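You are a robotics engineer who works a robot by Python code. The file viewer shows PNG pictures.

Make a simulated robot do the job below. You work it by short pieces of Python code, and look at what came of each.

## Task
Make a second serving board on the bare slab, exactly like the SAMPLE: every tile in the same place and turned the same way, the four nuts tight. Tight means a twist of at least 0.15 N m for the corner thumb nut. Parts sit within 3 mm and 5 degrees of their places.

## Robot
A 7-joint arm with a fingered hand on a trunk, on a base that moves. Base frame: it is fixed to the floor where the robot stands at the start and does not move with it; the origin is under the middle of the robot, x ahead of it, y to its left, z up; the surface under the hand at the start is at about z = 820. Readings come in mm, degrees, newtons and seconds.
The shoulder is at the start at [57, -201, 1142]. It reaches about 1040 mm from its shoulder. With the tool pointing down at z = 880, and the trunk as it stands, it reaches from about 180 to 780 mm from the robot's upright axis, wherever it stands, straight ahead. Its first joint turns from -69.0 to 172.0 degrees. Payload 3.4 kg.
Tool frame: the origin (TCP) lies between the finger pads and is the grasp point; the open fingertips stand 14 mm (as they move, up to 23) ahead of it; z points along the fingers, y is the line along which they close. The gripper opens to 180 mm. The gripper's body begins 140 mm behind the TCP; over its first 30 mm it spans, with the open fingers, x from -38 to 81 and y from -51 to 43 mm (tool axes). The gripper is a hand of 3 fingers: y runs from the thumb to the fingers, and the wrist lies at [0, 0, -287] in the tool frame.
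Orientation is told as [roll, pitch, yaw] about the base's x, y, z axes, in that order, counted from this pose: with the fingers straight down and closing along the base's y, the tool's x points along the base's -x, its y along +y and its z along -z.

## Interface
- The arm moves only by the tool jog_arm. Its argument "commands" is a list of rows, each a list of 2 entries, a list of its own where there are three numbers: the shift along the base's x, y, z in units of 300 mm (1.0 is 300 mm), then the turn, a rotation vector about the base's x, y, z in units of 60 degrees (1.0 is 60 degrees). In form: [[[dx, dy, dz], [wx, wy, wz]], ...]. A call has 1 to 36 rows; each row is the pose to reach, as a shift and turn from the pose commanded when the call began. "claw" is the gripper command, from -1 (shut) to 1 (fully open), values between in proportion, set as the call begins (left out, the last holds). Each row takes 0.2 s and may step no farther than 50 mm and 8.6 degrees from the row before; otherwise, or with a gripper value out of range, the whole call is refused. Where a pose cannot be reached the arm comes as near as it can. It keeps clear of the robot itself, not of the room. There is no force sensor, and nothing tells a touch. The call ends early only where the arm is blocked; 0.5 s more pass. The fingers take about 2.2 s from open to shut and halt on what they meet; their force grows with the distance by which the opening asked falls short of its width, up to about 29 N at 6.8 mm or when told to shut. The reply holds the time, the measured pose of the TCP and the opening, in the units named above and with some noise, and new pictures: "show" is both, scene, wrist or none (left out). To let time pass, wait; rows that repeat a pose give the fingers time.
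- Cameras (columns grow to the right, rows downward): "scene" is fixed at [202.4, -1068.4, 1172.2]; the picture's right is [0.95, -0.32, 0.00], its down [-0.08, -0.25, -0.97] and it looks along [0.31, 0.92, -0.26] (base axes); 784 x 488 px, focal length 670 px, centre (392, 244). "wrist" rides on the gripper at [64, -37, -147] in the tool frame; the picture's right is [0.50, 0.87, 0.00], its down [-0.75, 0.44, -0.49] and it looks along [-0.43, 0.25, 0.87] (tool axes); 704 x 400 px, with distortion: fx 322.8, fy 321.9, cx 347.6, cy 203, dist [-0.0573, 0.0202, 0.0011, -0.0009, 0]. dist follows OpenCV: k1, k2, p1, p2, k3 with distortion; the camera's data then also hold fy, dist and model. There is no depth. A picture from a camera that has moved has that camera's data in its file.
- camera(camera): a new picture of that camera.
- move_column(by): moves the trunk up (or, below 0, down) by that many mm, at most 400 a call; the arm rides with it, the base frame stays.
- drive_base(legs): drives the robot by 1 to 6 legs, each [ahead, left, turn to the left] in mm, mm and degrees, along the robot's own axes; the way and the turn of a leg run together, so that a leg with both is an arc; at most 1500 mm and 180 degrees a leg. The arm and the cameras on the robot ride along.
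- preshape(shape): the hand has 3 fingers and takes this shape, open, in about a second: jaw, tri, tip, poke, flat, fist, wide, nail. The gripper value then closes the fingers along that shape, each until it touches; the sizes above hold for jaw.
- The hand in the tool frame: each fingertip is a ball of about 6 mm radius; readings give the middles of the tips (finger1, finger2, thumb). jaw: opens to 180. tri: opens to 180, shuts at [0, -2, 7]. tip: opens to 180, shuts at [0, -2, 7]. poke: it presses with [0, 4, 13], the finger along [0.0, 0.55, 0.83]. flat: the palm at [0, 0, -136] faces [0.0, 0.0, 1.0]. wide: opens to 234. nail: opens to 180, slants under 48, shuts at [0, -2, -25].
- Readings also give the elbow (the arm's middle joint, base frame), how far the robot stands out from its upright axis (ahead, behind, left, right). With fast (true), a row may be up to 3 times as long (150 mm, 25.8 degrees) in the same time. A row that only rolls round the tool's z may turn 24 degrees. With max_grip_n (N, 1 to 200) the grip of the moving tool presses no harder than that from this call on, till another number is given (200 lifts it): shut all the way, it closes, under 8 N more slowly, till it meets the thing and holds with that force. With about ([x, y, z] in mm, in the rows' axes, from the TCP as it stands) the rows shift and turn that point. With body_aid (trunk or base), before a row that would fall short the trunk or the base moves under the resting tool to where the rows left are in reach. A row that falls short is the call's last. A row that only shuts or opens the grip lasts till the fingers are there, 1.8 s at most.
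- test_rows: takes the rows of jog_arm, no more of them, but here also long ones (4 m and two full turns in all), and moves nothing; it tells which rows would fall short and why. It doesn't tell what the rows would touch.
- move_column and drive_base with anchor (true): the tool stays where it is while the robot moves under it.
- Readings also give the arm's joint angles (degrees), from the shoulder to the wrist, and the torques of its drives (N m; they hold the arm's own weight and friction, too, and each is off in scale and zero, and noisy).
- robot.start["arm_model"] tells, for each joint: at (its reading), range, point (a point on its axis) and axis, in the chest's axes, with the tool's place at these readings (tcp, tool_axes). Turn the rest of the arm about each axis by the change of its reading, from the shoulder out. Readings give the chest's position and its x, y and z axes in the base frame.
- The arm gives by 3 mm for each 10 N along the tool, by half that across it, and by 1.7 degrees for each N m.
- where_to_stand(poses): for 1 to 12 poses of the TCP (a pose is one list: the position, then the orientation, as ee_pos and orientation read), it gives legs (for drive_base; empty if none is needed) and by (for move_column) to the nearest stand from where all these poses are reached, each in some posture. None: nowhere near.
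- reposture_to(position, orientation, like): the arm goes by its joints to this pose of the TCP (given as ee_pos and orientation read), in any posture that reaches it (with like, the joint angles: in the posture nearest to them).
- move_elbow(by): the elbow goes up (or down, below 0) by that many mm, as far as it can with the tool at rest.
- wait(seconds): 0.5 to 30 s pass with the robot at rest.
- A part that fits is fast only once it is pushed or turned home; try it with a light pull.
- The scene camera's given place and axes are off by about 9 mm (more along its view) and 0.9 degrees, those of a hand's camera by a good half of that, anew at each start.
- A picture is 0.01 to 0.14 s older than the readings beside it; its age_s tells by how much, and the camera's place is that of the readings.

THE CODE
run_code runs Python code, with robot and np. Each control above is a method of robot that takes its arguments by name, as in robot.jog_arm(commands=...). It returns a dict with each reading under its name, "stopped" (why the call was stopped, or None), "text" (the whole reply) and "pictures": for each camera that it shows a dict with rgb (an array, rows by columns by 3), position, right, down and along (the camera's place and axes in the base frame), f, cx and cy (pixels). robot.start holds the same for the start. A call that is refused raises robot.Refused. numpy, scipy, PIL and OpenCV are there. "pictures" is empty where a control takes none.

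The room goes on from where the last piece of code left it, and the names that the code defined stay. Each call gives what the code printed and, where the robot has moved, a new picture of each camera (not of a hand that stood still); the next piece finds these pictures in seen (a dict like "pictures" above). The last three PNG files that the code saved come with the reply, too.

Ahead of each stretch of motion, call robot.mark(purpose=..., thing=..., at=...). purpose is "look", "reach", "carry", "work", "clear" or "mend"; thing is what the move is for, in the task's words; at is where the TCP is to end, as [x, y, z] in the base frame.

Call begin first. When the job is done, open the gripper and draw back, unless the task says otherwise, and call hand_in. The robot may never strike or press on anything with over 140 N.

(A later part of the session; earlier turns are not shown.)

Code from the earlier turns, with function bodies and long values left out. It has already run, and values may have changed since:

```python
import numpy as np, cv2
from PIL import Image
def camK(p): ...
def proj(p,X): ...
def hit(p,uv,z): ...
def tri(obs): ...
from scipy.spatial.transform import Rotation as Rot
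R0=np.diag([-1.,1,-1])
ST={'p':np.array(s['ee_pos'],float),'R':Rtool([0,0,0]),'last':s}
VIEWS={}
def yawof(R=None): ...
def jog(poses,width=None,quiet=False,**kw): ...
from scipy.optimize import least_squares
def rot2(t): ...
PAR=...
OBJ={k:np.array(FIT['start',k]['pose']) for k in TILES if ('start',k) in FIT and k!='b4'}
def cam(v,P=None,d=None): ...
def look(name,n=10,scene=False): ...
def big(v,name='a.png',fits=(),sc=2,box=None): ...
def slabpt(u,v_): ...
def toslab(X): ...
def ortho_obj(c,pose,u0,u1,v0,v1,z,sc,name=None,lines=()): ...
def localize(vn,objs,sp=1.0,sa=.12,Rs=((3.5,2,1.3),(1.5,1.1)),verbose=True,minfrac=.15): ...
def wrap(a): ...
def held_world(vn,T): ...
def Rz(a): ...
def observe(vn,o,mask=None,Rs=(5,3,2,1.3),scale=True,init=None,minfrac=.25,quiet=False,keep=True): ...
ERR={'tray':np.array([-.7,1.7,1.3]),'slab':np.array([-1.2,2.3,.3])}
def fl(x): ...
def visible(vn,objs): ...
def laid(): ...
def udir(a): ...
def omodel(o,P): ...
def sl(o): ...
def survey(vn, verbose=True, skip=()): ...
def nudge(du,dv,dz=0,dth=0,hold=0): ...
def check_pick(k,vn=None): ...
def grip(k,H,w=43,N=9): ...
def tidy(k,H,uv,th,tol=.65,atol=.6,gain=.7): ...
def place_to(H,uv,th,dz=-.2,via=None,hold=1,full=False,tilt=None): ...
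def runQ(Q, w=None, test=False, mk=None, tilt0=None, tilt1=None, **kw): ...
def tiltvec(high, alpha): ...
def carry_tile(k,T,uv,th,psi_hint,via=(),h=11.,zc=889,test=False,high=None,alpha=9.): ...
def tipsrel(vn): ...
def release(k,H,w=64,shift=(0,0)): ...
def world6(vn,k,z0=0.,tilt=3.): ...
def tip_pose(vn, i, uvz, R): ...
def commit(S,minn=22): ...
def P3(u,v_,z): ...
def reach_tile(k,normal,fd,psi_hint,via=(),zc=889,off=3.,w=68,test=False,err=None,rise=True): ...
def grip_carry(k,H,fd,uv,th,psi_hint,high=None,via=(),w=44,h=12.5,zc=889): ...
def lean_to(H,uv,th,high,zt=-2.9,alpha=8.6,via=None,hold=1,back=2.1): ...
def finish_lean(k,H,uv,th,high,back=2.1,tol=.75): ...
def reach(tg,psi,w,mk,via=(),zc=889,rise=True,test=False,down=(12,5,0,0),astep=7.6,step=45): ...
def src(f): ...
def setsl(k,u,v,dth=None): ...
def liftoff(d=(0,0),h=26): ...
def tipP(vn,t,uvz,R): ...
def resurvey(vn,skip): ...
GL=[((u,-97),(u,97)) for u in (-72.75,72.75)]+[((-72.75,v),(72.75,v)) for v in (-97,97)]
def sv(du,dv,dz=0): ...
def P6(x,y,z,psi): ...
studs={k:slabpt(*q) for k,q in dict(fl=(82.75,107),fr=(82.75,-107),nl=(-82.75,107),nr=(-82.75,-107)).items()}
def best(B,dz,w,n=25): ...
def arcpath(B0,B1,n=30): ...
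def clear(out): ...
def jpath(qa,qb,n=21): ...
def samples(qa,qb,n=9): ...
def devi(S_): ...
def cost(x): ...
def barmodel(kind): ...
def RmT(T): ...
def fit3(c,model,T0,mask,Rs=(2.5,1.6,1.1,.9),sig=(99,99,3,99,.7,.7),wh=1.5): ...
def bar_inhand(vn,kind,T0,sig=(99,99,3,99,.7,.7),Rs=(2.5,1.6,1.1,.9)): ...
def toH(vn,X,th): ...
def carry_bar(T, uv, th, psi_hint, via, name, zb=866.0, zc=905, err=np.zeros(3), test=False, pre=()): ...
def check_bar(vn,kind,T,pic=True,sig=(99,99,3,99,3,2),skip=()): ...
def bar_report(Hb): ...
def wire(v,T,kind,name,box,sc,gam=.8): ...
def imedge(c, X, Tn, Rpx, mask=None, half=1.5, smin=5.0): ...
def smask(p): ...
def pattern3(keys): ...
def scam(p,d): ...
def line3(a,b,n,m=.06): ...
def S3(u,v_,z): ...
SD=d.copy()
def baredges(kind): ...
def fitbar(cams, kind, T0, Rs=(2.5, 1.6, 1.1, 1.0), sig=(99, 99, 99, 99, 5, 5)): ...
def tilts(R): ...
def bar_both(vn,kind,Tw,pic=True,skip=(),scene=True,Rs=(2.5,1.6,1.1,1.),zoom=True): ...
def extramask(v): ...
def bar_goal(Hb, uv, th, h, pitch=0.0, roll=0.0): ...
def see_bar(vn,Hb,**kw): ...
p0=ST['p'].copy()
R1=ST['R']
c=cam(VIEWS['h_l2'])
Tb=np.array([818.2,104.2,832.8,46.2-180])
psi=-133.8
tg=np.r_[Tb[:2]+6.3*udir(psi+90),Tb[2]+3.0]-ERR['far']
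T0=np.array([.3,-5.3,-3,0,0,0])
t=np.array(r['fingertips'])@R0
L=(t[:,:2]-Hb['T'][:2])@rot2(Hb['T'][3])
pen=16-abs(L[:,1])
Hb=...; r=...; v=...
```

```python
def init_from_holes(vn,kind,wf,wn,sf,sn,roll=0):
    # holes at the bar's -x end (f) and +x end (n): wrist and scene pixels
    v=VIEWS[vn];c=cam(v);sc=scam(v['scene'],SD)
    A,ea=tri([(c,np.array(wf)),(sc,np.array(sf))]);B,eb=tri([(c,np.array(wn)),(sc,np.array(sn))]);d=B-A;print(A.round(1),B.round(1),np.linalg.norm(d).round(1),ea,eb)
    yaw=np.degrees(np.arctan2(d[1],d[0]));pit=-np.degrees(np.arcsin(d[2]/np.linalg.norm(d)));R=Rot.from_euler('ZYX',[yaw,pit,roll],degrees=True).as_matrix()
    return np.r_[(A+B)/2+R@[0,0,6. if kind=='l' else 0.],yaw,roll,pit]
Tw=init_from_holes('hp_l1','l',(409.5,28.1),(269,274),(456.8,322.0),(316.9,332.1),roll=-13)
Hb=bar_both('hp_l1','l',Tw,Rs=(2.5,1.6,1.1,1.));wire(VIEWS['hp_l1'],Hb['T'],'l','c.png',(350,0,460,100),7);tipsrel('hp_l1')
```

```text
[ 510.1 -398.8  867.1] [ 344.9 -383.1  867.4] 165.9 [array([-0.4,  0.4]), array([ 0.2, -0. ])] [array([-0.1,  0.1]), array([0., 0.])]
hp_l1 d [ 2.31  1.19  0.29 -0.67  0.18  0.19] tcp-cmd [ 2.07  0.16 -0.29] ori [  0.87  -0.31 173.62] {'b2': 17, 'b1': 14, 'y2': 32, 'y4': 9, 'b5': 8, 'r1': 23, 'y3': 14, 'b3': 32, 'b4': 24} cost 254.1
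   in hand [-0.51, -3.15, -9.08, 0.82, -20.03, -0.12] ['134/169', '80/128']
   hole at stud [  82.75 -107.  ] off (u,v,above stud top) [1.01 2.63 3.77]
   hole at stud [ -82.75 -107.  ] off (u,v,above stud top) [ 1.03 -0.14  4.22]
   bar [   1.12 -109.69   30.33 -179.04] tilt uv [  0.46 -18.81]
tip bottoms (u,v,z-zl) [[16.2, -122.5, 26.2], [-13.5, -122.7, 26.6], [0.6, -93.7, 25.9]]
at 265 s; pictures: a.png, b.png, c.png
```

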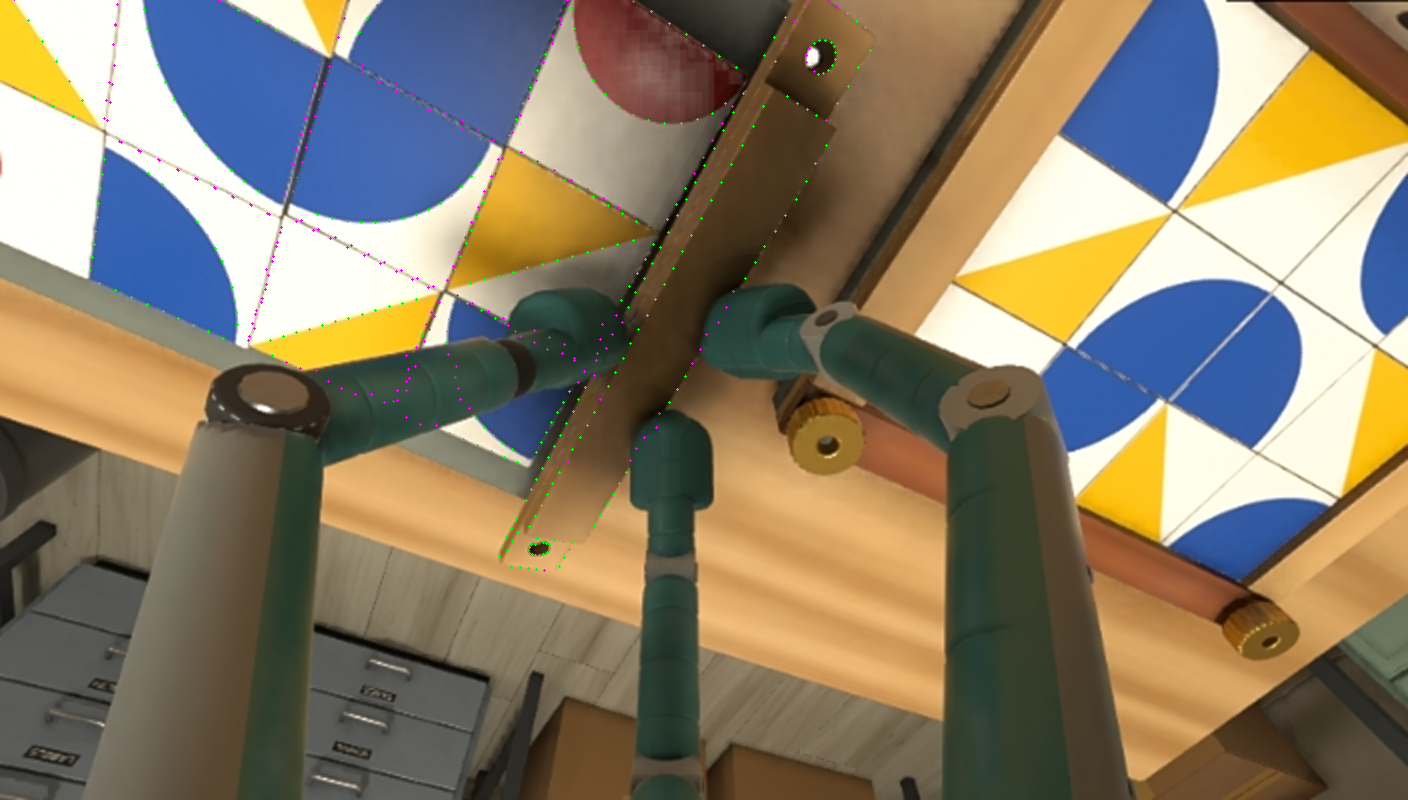

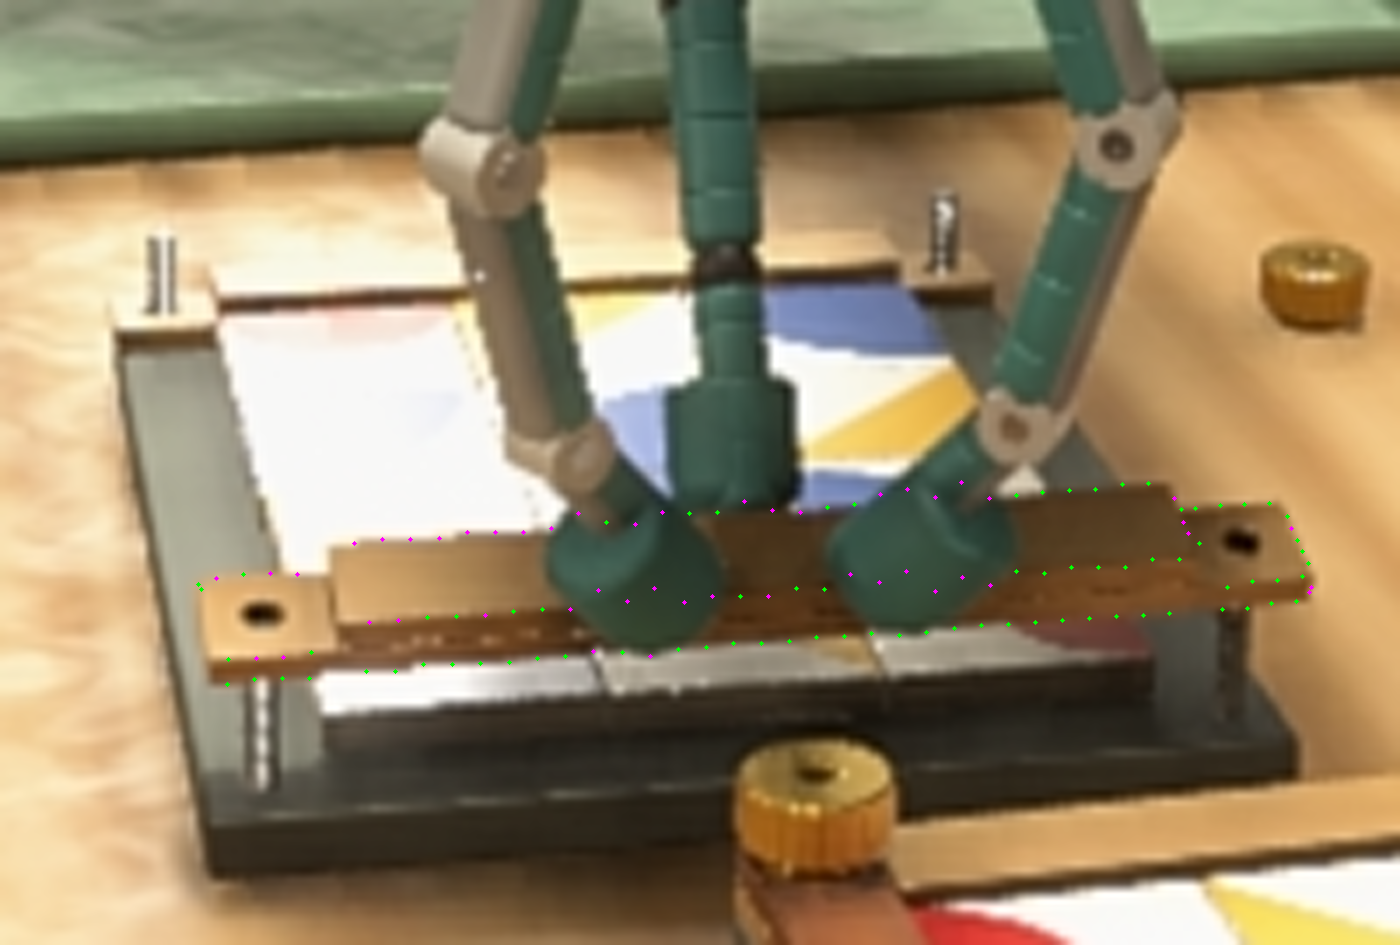

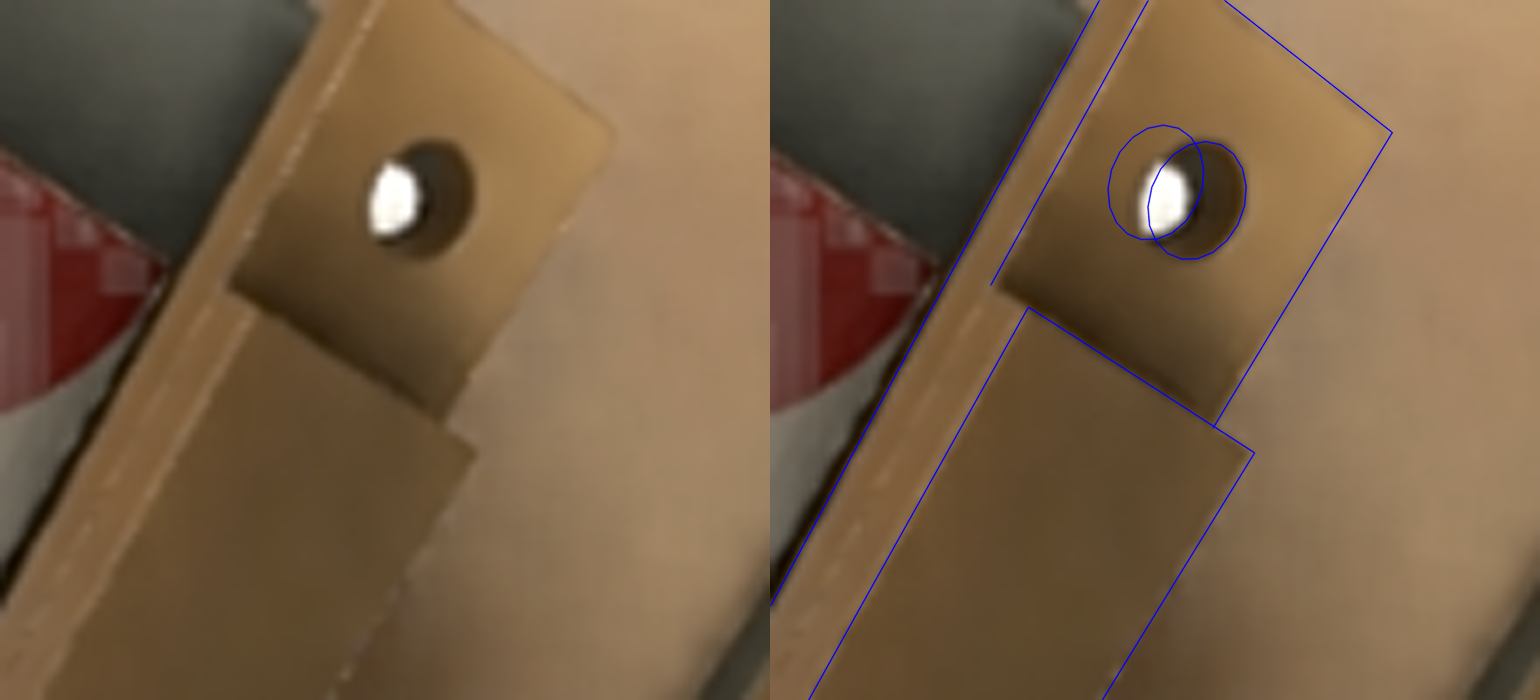

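```python
def studview(vn,name='c.png',box=(380,0,440,60),sc=12,Hb=None):
    v=VIEWS[vn];c=cam(v);x0,y0,x1,y1=box
    im=cv2.resize(np.clip(255*(v['rgb'][y0:y1,x0:x1]/255.)**.8,0,255).astype(np.uint8),None,fx=sc,fy=sc,interpolation=cv2.INTER_CUBIC)
    t=np.linspace(0,6.283,30);C=np.c_[np.cos(t),np.sin(t),0*t]
    def dr(P,col): u=(proj(c,P)-[x0,y0]+.5)*sc-.5;cv2.polylines(im,[(u*16).astype(np.int32)],False,col,1,cv2.LINE_AA,4)
    for k,q in studs.items(): dr(np.r_[q,857.7]+2.2*C,(255,0,0))
    if Hb:
        X,Rt=held_world(vn,Hb['T']);a=82.75 if Hb['kind']=='l' else 107;zt=-6 if Hb['kind']=='l' else 0
        for s in(-1,1):
            for z in(zt,zt-6): dr(X+(np.array([s*a,0,z])+3.5*C)@Rt.T,(0,0,255))
    Image.fromarray(im).save(name)
studview('hp_l1',Hb=Hb)
v=VIEWS['hp_l1']
for k in ['b2','b1','y2','b5','r1','y3','b3','b4']:
    f=observe('hp_l1',k,Rs=(2,1.2),scale=False,quiet=True,keep=False,minfrac=.2)
    if f: print(k,np.r_[toslab(f['pose']),wrap(f['pose'][2]-OBJ['slab'][2]+45)%90-45].round(1),f['n'],sl(k))
ortho_obj(cam(v),OBJ['slab'],-100,100,-120,120,843,4,'a.png',GL+[((-92.75,-117),(-92.75,117))]);
```

```text
b2 [-1.1 24.4 -0.4] 17 [ -0.7  24.5 -90.4]
b1 [  0.5 -24.5  -0.2] 14 [  0.5 -24.    0. ]
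y2 [  0.7 -72.3  -0.8] 32 [  0.6 -72.4   0.1]
r1 [ 48.9 -72.8  -0.1] 27 [ 48.6 -72.6   0. ]
y3 [-47.8 -23.2  -0.5] 16 [-47.8 -23.6 179.5]
b3 [-48.9  24.4  -0.8] 32 [-48.7  24.5  89.7]
b4 [-47.7 -71.8  -0.4] 24 [-47.8 -72.4 -90.2]
at 265 s; pictures: c.png, a.png
```

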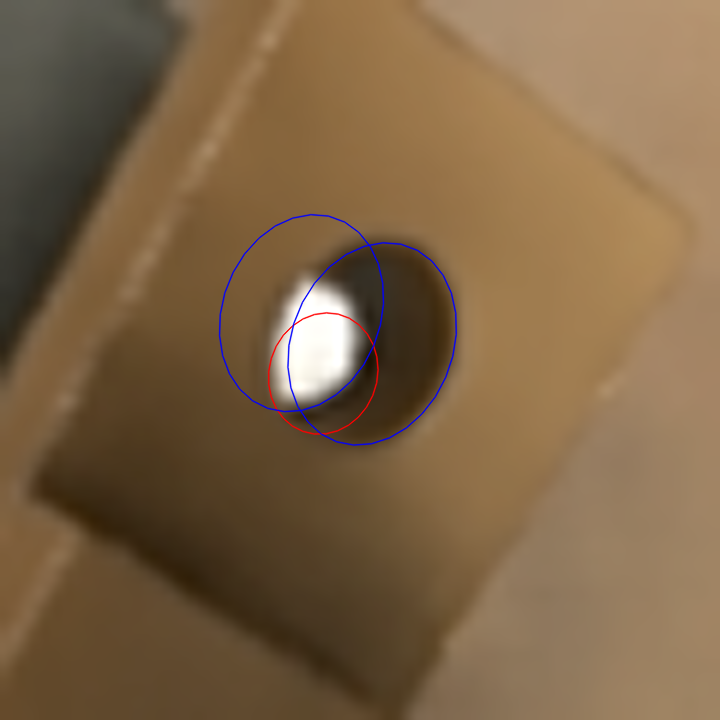

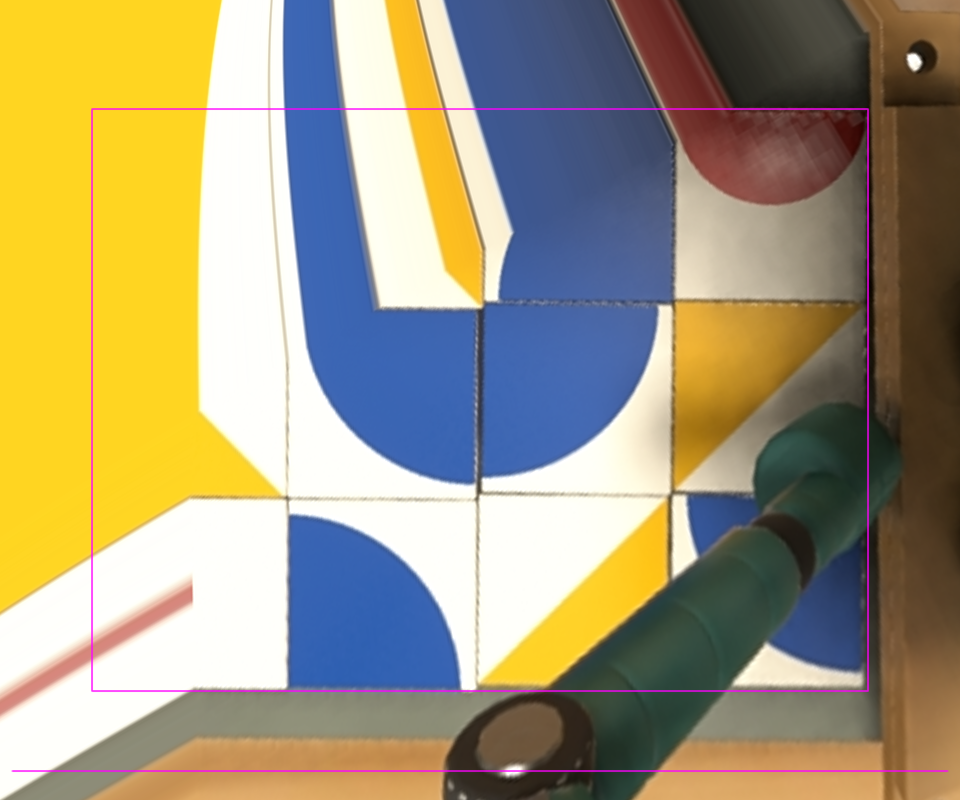

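```python
vs=['push7','push8','push9','tiles_all','hp_l2','al_l2','in_l2','dn_l2','hp_l1']
farrow=['b6','y1','b5','r1']
def barmask(vn,Tw,kind):
    v=VIEWS[vn];a=93.5 if kind=='l' else 118.;R=Rot.from_euler('ZYX',[Tw[3],Tw[5],Tw[4]],degrees=True).as_matrix()
    C=np.array([[x,y,z] for x in(-a,a) for y in(-11.5,11.5) for z in(0,-12)])@R.T+Tw[:3]
    m=np.zeros(v['rgb'].shape[:2],np.uint8);cv2.fillConvexPoly(m,cv2.convexHull(proj(cam(v),C).astype(np.int32)),1);return m>0
MK={}
for vn in vs:
    v=VIEWS[vn];m=v.get('mask0',v['mask'])|extramask(v)
    if vn[-2:] in('l2','l1'):
        X,Rt=held_world(vn,Hb['T'] if vn=='hp_l1' else np.array([-.9,-4.7,-3,1.3,0,-1]));e=Rot.from_matrix(Rt).as_euler('ZYX',degrees=True);m=m|barmask(vn,np.r_[X,e[0],e[2],e[1]],'l')
    MK[vn]=m
def tile_BA(vs,MK,stale={},it=2):
    keys=laid()
    for _ in range(it):
        D=[]
        for vn in vs:
            v=VIEWS[vn];K,dd=camK(v)
            for o in ['slab']+visible(vn,keys):
                if o in stale.get(vn,()): continue
                f=observe(vn,o,mask=MK[vn],Rs=(2,1.2),scale=False,quiet=True,keep=False,minfrac=.04)
                if f is None: continue
                g=f['good'];M,N,z=omodel(o,PAR);n=cv2.undistortPointsIter(f['uv'][g].reshape(-1,1,2),K,dd,None,None,(3,50,1e-9)).reshape(-1,2)
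                D.append((vs.index(vn),o,np.c_[n,np.ones(len(n))],M[g],N[g],z[g] if np.ndim(z) else z))
        x0=np.r_[np.concatenate([VIEWS[vn]['d'] for vn in vs]),np.concatenate([OBJ[k] for k in keys])];nv=6*len(vs)
        def res(x):
            C=[cam(VIEWS[vn],None,x[6*i:6*i+6]) for i,vn in enumerate(vs)];out=[]
            for i,o,und,M,N,z in D:
                c=C[i];P=OBJ[o] if o=='slab' else x[nv+3*keys.index(o):][:3]
                r=und@np.array([c['right'],c['down'],c['along']]);t=(z-c['position'][2])/r[:,2];X=c['position'][:2]+r[:,:2]*t[:,None]
                out.append((((X-P[:2])@rot2(P[2])-M)*N).sum(1)/(t/322)/.25*min(1,np.sqrt((32 if o=='slab' else 16)/len(t))))
            return np.concatenate(out+[x[:nv]/np.tile([1.3,1.3,1.3,.3,.3,.3],len(vs)),(x[nv:]-x0[nv:])/1.])
        so=least_squares(res,x0,loss='soft_l1',f_scale=1.5,max_nfev=15)
        for i,vn in enumerate(vs): VIEWS[vn]['d']=so.x[6*i:6*i+6].copy()
        for j,k in enumerate(keys): OBJ[k]=so.x[nv+3*j:nv+3*j+3].copy()
        print('cost',round(so.cost,1),len(so.fun))
    print({k:np.r_[sl(k)[:2],wrap(sl(k)[2]+45)%90-45].round(1).tolist() for k in keys})
    for i,vn in enumerate(vs): print(vn,VIEWS[vn]['d'].round(2),[(d[1],len(d[2])) for d in D if d[0]==i and d[1]=='slab'])
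tile_BA(vs,MK,{'push7':farrow,'push8':farrow})
studview('hp_l1')
```

```text
cost 433.7 1821
cost 472.1 1839
{'b2': [-1.0, 24.6, -0.6], 'b6': [47.7, 70.6, -0.7], 'b1': [0.2, -23.9, -1.1], 'y2': [0.7, -72.1, -0.6], 'y4': [-0.7, 72.6, -0.3], 'y1': [47.3, 22.9, -0.8], 'b5': [48.4, -25.0, -0.7], 'r1': [48.8, -72.9, -0.6], 'y3': [-48.0, -23.2, -0.4], 'b3': [-49.0, 24.6, -0.4], 'b4': [-47.4, -71.6, -0.4], 'r2': [-48.7, 72.7, -0.4]}
push7 [ 0.7  -0.01 -0.25  0.12  0.15  0.13] [('slab', 46)]
push8 [-0.67  0.83 -0.03 -0.05  0.21 -0.04] [('slab', 45)]
push9 [-1.5  -0.8  -0.61 -0.29  0.25 -0.19] [('slab', 45)]
tiles_all [0.06 1.25 0.26 0.1  0.33 0.11] [('slab', 37)]
hp_l2 [ 0.52  0.6  -0.69 -0.16  0.14 -0.07] [('slab', 57)]
al_l2 [ 1.57  0.09  0.38 -0.04  0.2  -0.07] [('slab', 57)]
in_l2 [ 0.35  0.26 -0.9  -0.01  0.26 -0.07] [('slab', 58)]
dn_l2 [-0.09  1.29 -1.83 -0.02  0.16 -0.06] [('slab', 59)]
hp_l1 [ 2.2   0.84 -0.89 -0.12  0.33  0.06] [('slab', 16)]
at 265 s; pictures: c.png
```

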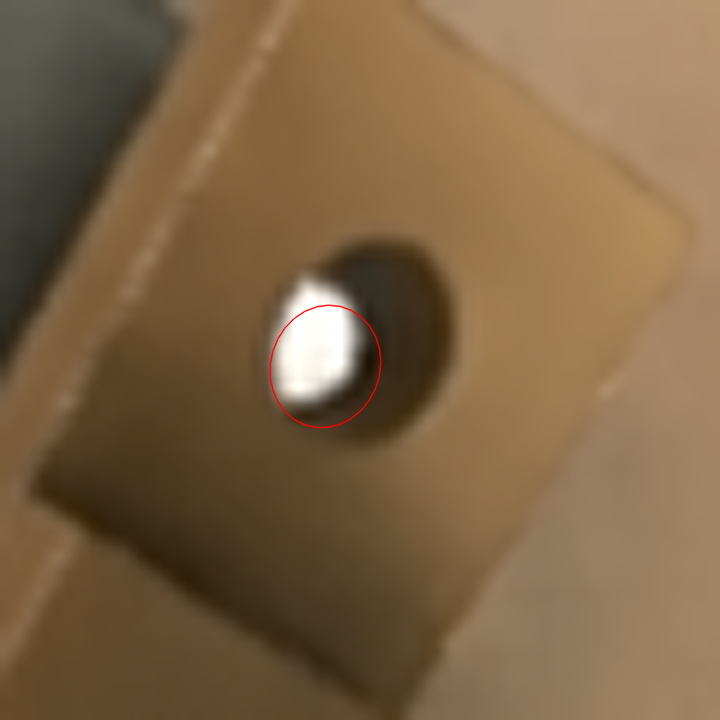

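```python
def studpatch(vn,k,z=857.7,r=9,sc=14):
    v=VIEWS[vn];c=cam(v);u=proj(c,np.r_[studs[k],z])
    if not(r<u[0]<703-r and r<u[1]<399-r): return None
    im=ortho_obj(c,np.r_[studs[k],OBJ['slab'][2]],-7,7,-7,7,z,16);cv2.circle(im,(112,112),35,(255,0,0),1,cv2.LINE_AA);cv2.circle(im,(112,112),48,(0,255,0),1,cv2.LINE_AA)
    cv2.putText(im,k+' '+vn,(2,12),0,.45,(255,0,255),1);return im
rows=[]
for k,L in dict(fr=['push1','push3','hp_b3','hp_l2','al_l2','hp_l1','rl_r1'],nr=['rl_y3','pl_b4','push1','hp_y3b','pl_y3','rl_b4','rl_y2'],fl=['push9','push7','rl_l2','in_l2','al_l2','hp_l2','push6'],nl=['push7','push9','rl_r2','rl_l2','push5','push6','rl_b3']).items():
    ims=[studpatch(vn,k) for vn in L];rows.append(np.hstack([np.zeros((224,224,3),np.uint8) if i is None else i for i in ims]))
Image.fromarray(np.vstack(rows)).save('a.png')
```

```text
at 265 s; pictures: a.png
```

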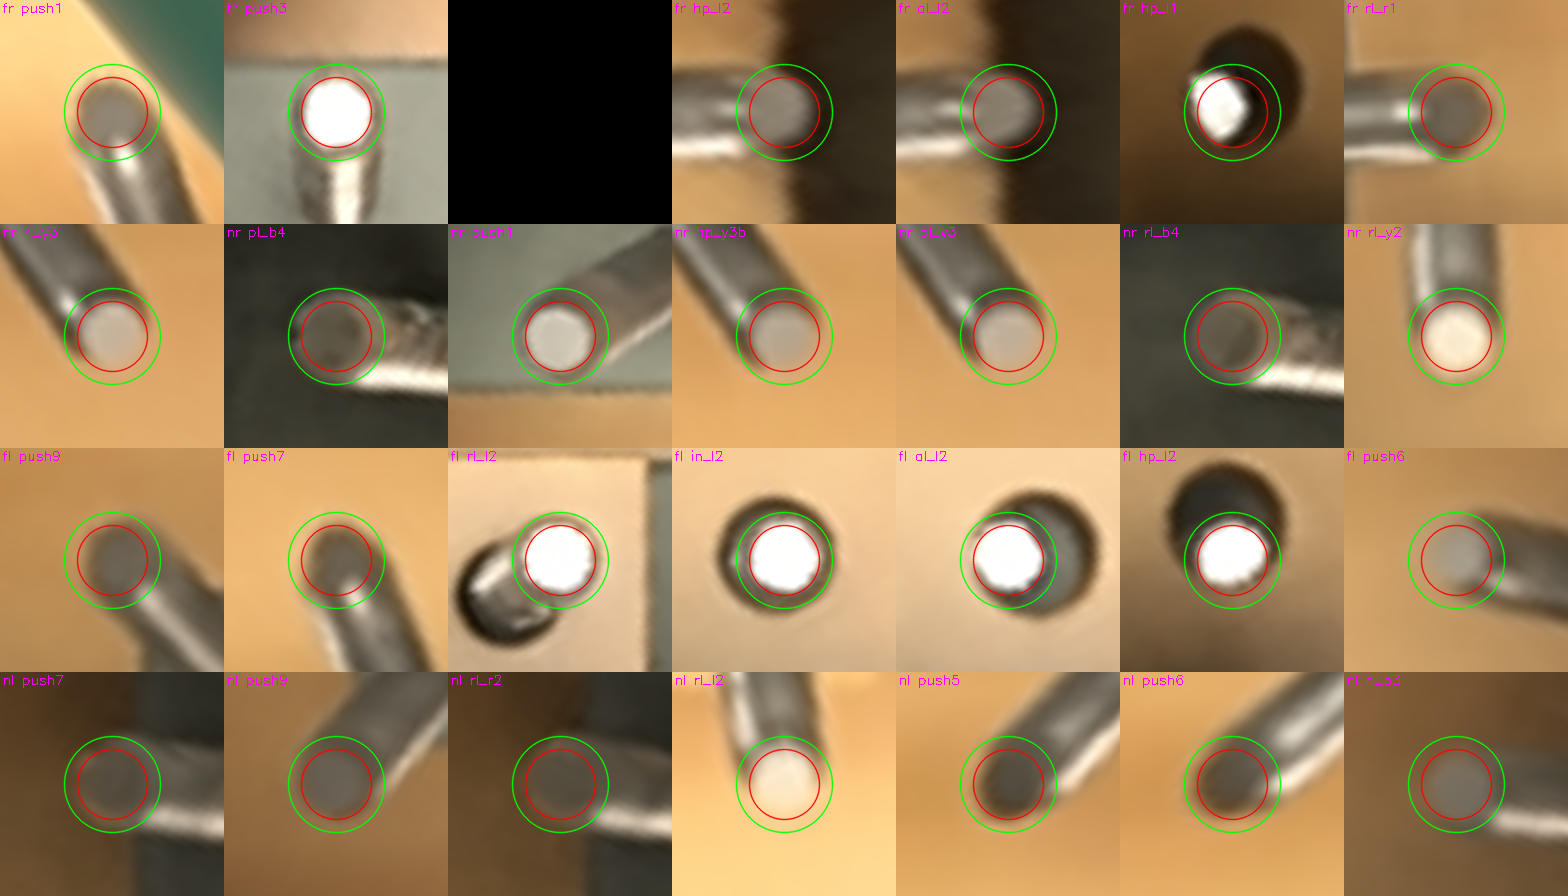

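```python
localize.__defaults__=(1.3,.25,((3.5,2,1.3),(1.5,1.1)),True,.05)
Hb=bar_both('hp_l1','l',Hb['Tw'],Rs=(1.6,1.1,1.),pic=False);tipsrel('hp_l1')
t=np.array(VIEWS['hp_l1']['tips'])@R0;R_=RmT(Hb['T']);L=(t-Hb['T'][:3])@R_
print('tips in bar frame',L.round(1),'dist',[round(float(np.linalg.norm(np.maximum([abs(l[1])-10,l[2]],0))),1) for l in L])
studview('hp_l1',Hb=Hb)
```

```text
hp_l1 d [ 2.2   0.84 -0.89 -0.12  0.33  0.07] tcp-cmd [ 1.95 -0.19 -1.47] ori [  0.33  -0.52 173.5 ] {'slab': 16, 'b2': 17, 'b1': 14, 'y2': 32, 'y4': 9, 'b5': 8, 'r1': 23, 'y3': 14, 'b3': 32, 'b4': 24} cost 77.6
   in hand [-0.42, -3.31, -8.34, 0.89, -19.52, 0.34] ['132/169', '91/128']
   hole at stud [  82.75 -107.  ] off (u,v,above stud top) [0.88 2.45 3.75]
   hole at stud [ -82.75 -107.  ] off (u,v,above stud top) [ 0.9  -0.19  3.41]
   bar [   0.93 -109.81   29.92 -179.09] tilt uv [  0.19 -18.83]
tip bottoms (u,v,z-zl) [[16.0, -122.8, 24.9], [-13.7, -122.9, 25.4], [0.5, -94.0, 24.9]]
tips in bar frame [[-14.9  12.2   5.2]
 [ 14.8  11.7   5.6]
 [  0.2 -15.2  -4.3]] dist [5.7, 5.9, 5.2]
at 265 s; pictures: c.png
```

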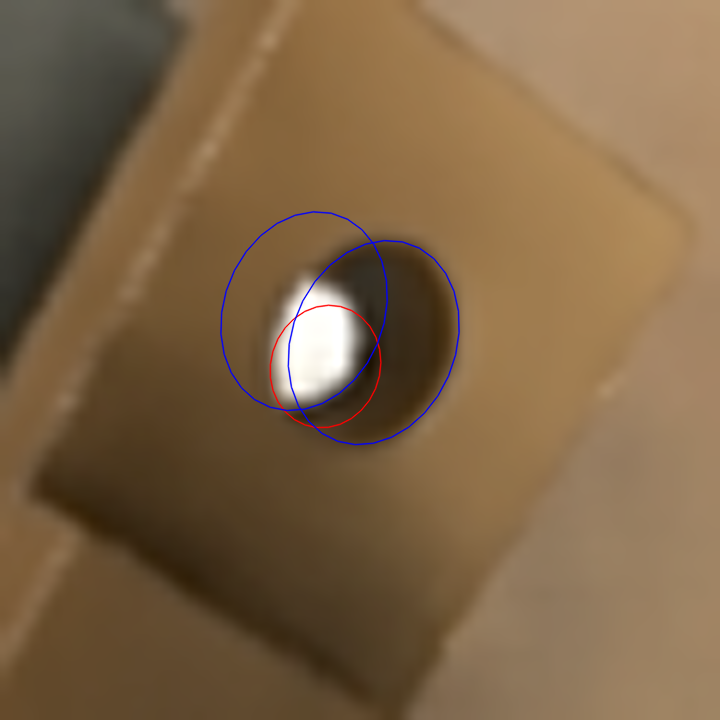

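```python
print(Hb['Tw'].round(2))
def bg(Hb,uv,th,h,pitch,roll): return bar_goal(Hb,uv,th,h,pitch,roll)[0]
G=[bg(Hb,(0.1,-106.5),180.17,2.4,0,-18.8),bg(Hb,(0.1,-106.5),180.17,1.2,0,-18.8),bg(Hb,(0.1,-106.5),180.17,-1.0,0,-17.5),bg(Hb,(0.1,-106.5),180.17,-3.3,0,-14)]
print([(g[0]-ST['p']).round(2).tolist() for g in G])
r=jog(G+[G[-1]]);ST['yaw']+=wrap(yawof()-ST['yaw'])
Hb=see_bar('in_l1',Hb,Rs=(3.5,2.5,1.6,1.1,1.));studview('in_l1',Hb=Hb)
```

```text
[ 4.2763e+02 -3.9335e+02  8.7292e+02  1.7435e+02 -1.9190e+01  1.0000e-01]
[[-0.89, -0.39, -1.13], [-0.89, -0.39, -2.33], [-0.84, 0.05, -4.38], [-0.7, 1.27, -6.31]]
t 266.0 ee [424.6, -395.0, 876.1] ori [5.0, -0.2, 172.7] err [ 0.3  0.1 -0.3] w 23.9 stop None
   tips [[15.5, 9.7, 7.3], [-14.2, 9.8, 7.1], [0.0, -19.1, 7.3]] q [101.4, 110.3, 80.3, 85.1, -87.1, -90.7, -9.8] tau [-15.93, -0.27, -11.33, 1.8, -0.88, 0.35, -0.02]
in_l1 d [ 0.96  0.98 -0.76 -0.04  0.3   0.1 ] tcp-cmd [ 1.09  1.05 -1.22] ori [  5.15  -0.49 172.78] {'slab': 12, 'b2': 15, 'b1': 14, 'y2': 32, 'b5': 8, 'r1': 26, 'y3': 12, 'b3': 28, 'b4': 27} cost 86.2
   in hand [-0.76, -3.23, -8.57, 0.74, -19.28, 0.41] ['128/169', '66/128']
   hole at stud [  82.75 -107.  ] off (u,v,above stud top) [-0.53  1.77 -3.1 ]
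   hole at stud [ -82.75 -107.  ] off (u,v,above stud top) [-0.53  1.47 -3.38]
   bar [  -0.54 -108.31   23.4  -179.9 ] tilt uv [ -0.07 -13.98]
at 266 s; pictures: scene, wrist, a.png, b.png, c.png
```

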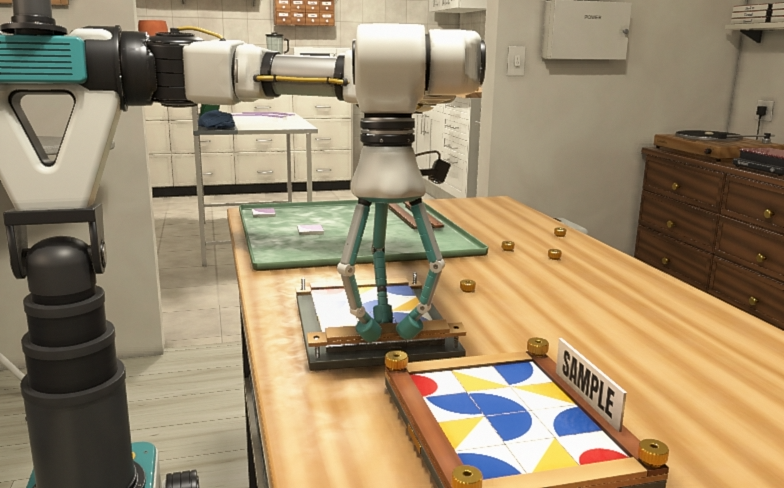

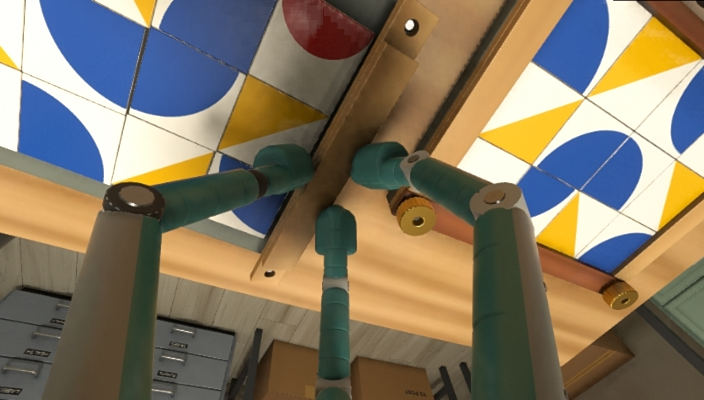

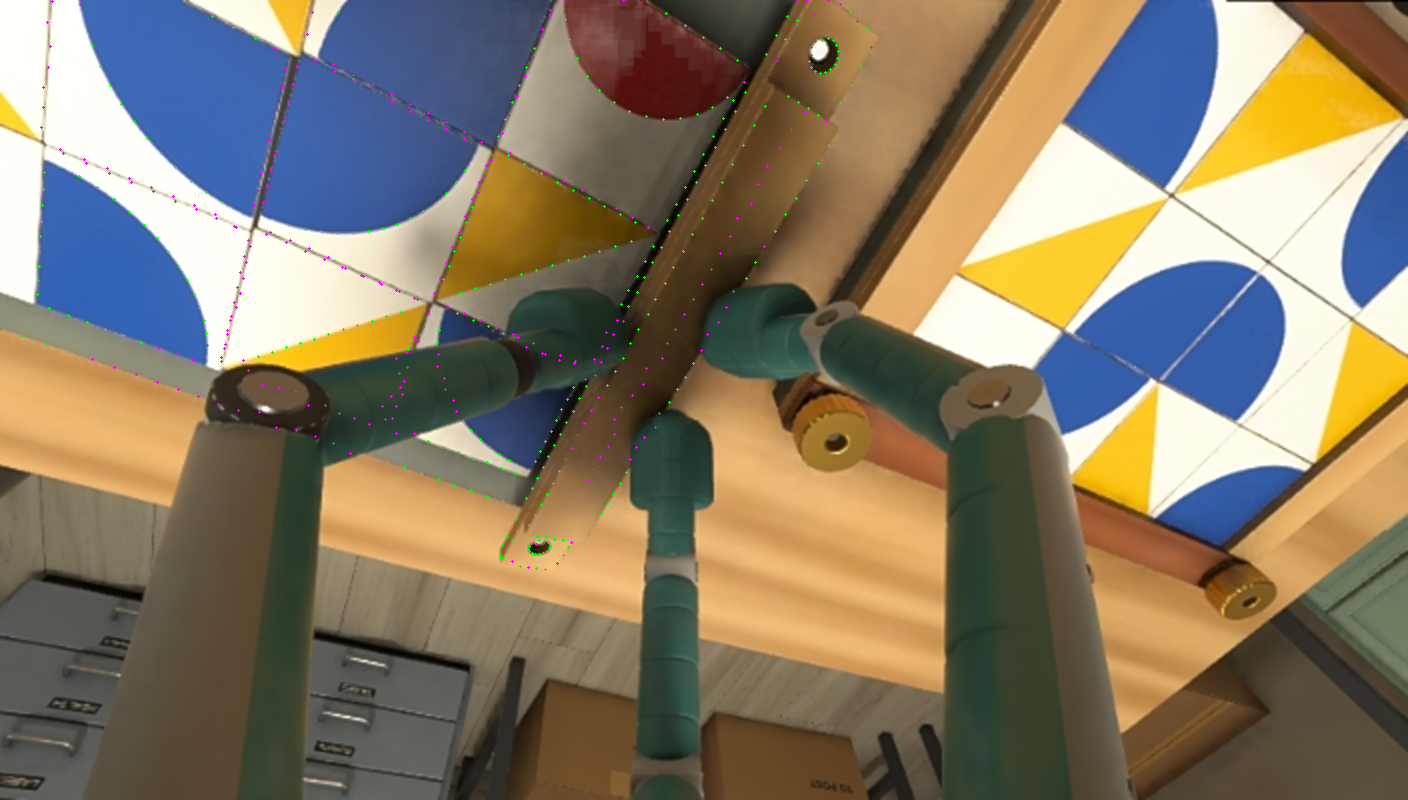

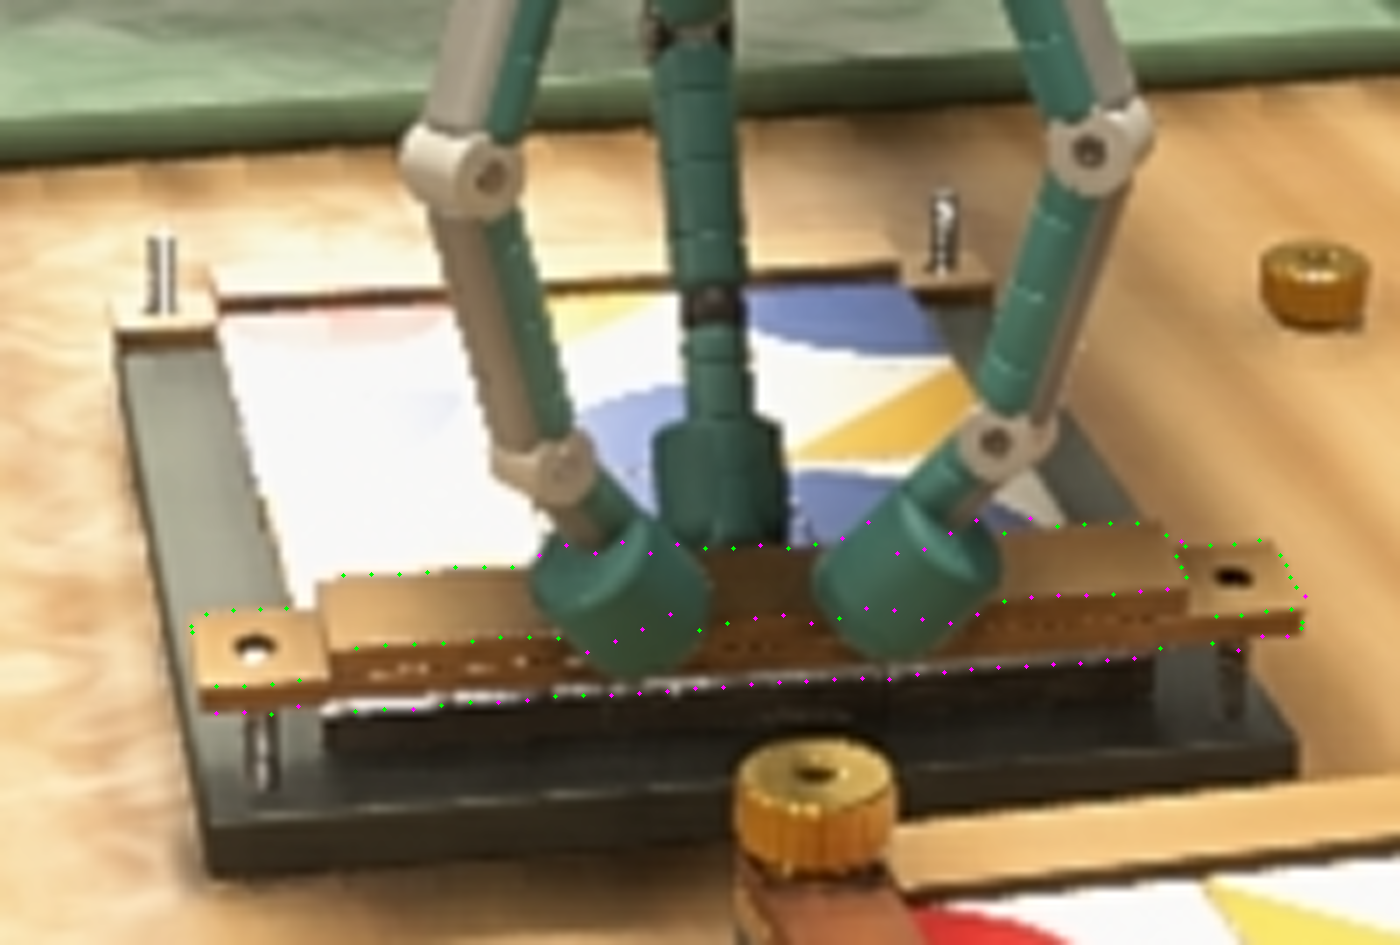

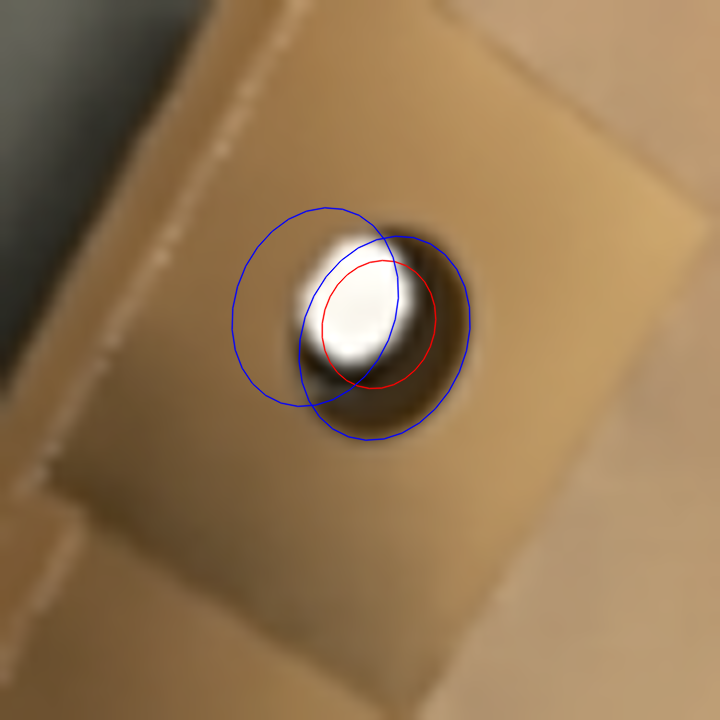

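```python
G=[bg(Hb,(0.2,-105.7),180.1,h,0,ro) for h,ro in [(-3.6,-11),(-4.3,-7.5),(-5.5,-4.5),(-8,-3.5)]]+[bg(Hb,(0.2,-106.1),180.1,h,0,ro) for h,ro in [(-10.5,-3.5),(-13,-3.5),(-14.6,-3.5)]]
r=jog(G+[G[-1]]);ST['yaw']+=wrap(yawof()-ST['yaw'])
Hb=see_bar('dn_l1',Hb,Rs=(3.5,2.5,1.6,1.1,1.));studview('dn_l1',Hb=Hb);tipsrel('dn_l1')
```

```text
t 268.0 ee [424.4, -393.1, 866.8] ori [16.0, -0.1, 172.7] err [-1.  -1.1  1.1] w 23.9 stop None
   tips [[15.5, 9.7, 7.3], [-14.2, 9.8, 7.1], [0.0, -19.1, 7.3]] q [104.6, 102.2, 79.7, 95.6, -85.1, -77.8, -12.6] tau [-12.91, -1.42, -11.61, 2.0, -0.67, 0.51, 0.15]
dn_l1 d [ 1.05  1.89 -0.67 -0.04  0.22 -0.04] tcp-cmd [0.14 0.81 0.28] ori [ 16.07  -0.41 172.66] {'slab': 11, 'b2': 10, 'b1': 14, 'y2': 26, 'b5': 8, 'r1': 17, 'b3': 8, 'b4': 17} cost 65.4
   in hand [-0.78, -3.84, -8.8, 0.95, -19.18, 0.18] ['121/169', '99/128']
   hole at stud [  82.75 -107.  ] off (u,v,above stud top) [ -0.73   1.28 -13.76]
   hole at stud [ -82.75 -107.  ] off (u,v,above stud top) [ -0.72   0.61 -13.23]
   bar [  -0.68 -106.71   13.49 -179.77] tilt uv [ 0.2  -3.11]
tip bottoms (u,v,z-zl) [[13.9, -119.5, 12.6], [-15.8, -119.1, 13.0], [-1.3, -91.6, 4.7]]
at 268 s; pictures: scene, wrist, a.png, b.png, c.png
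```

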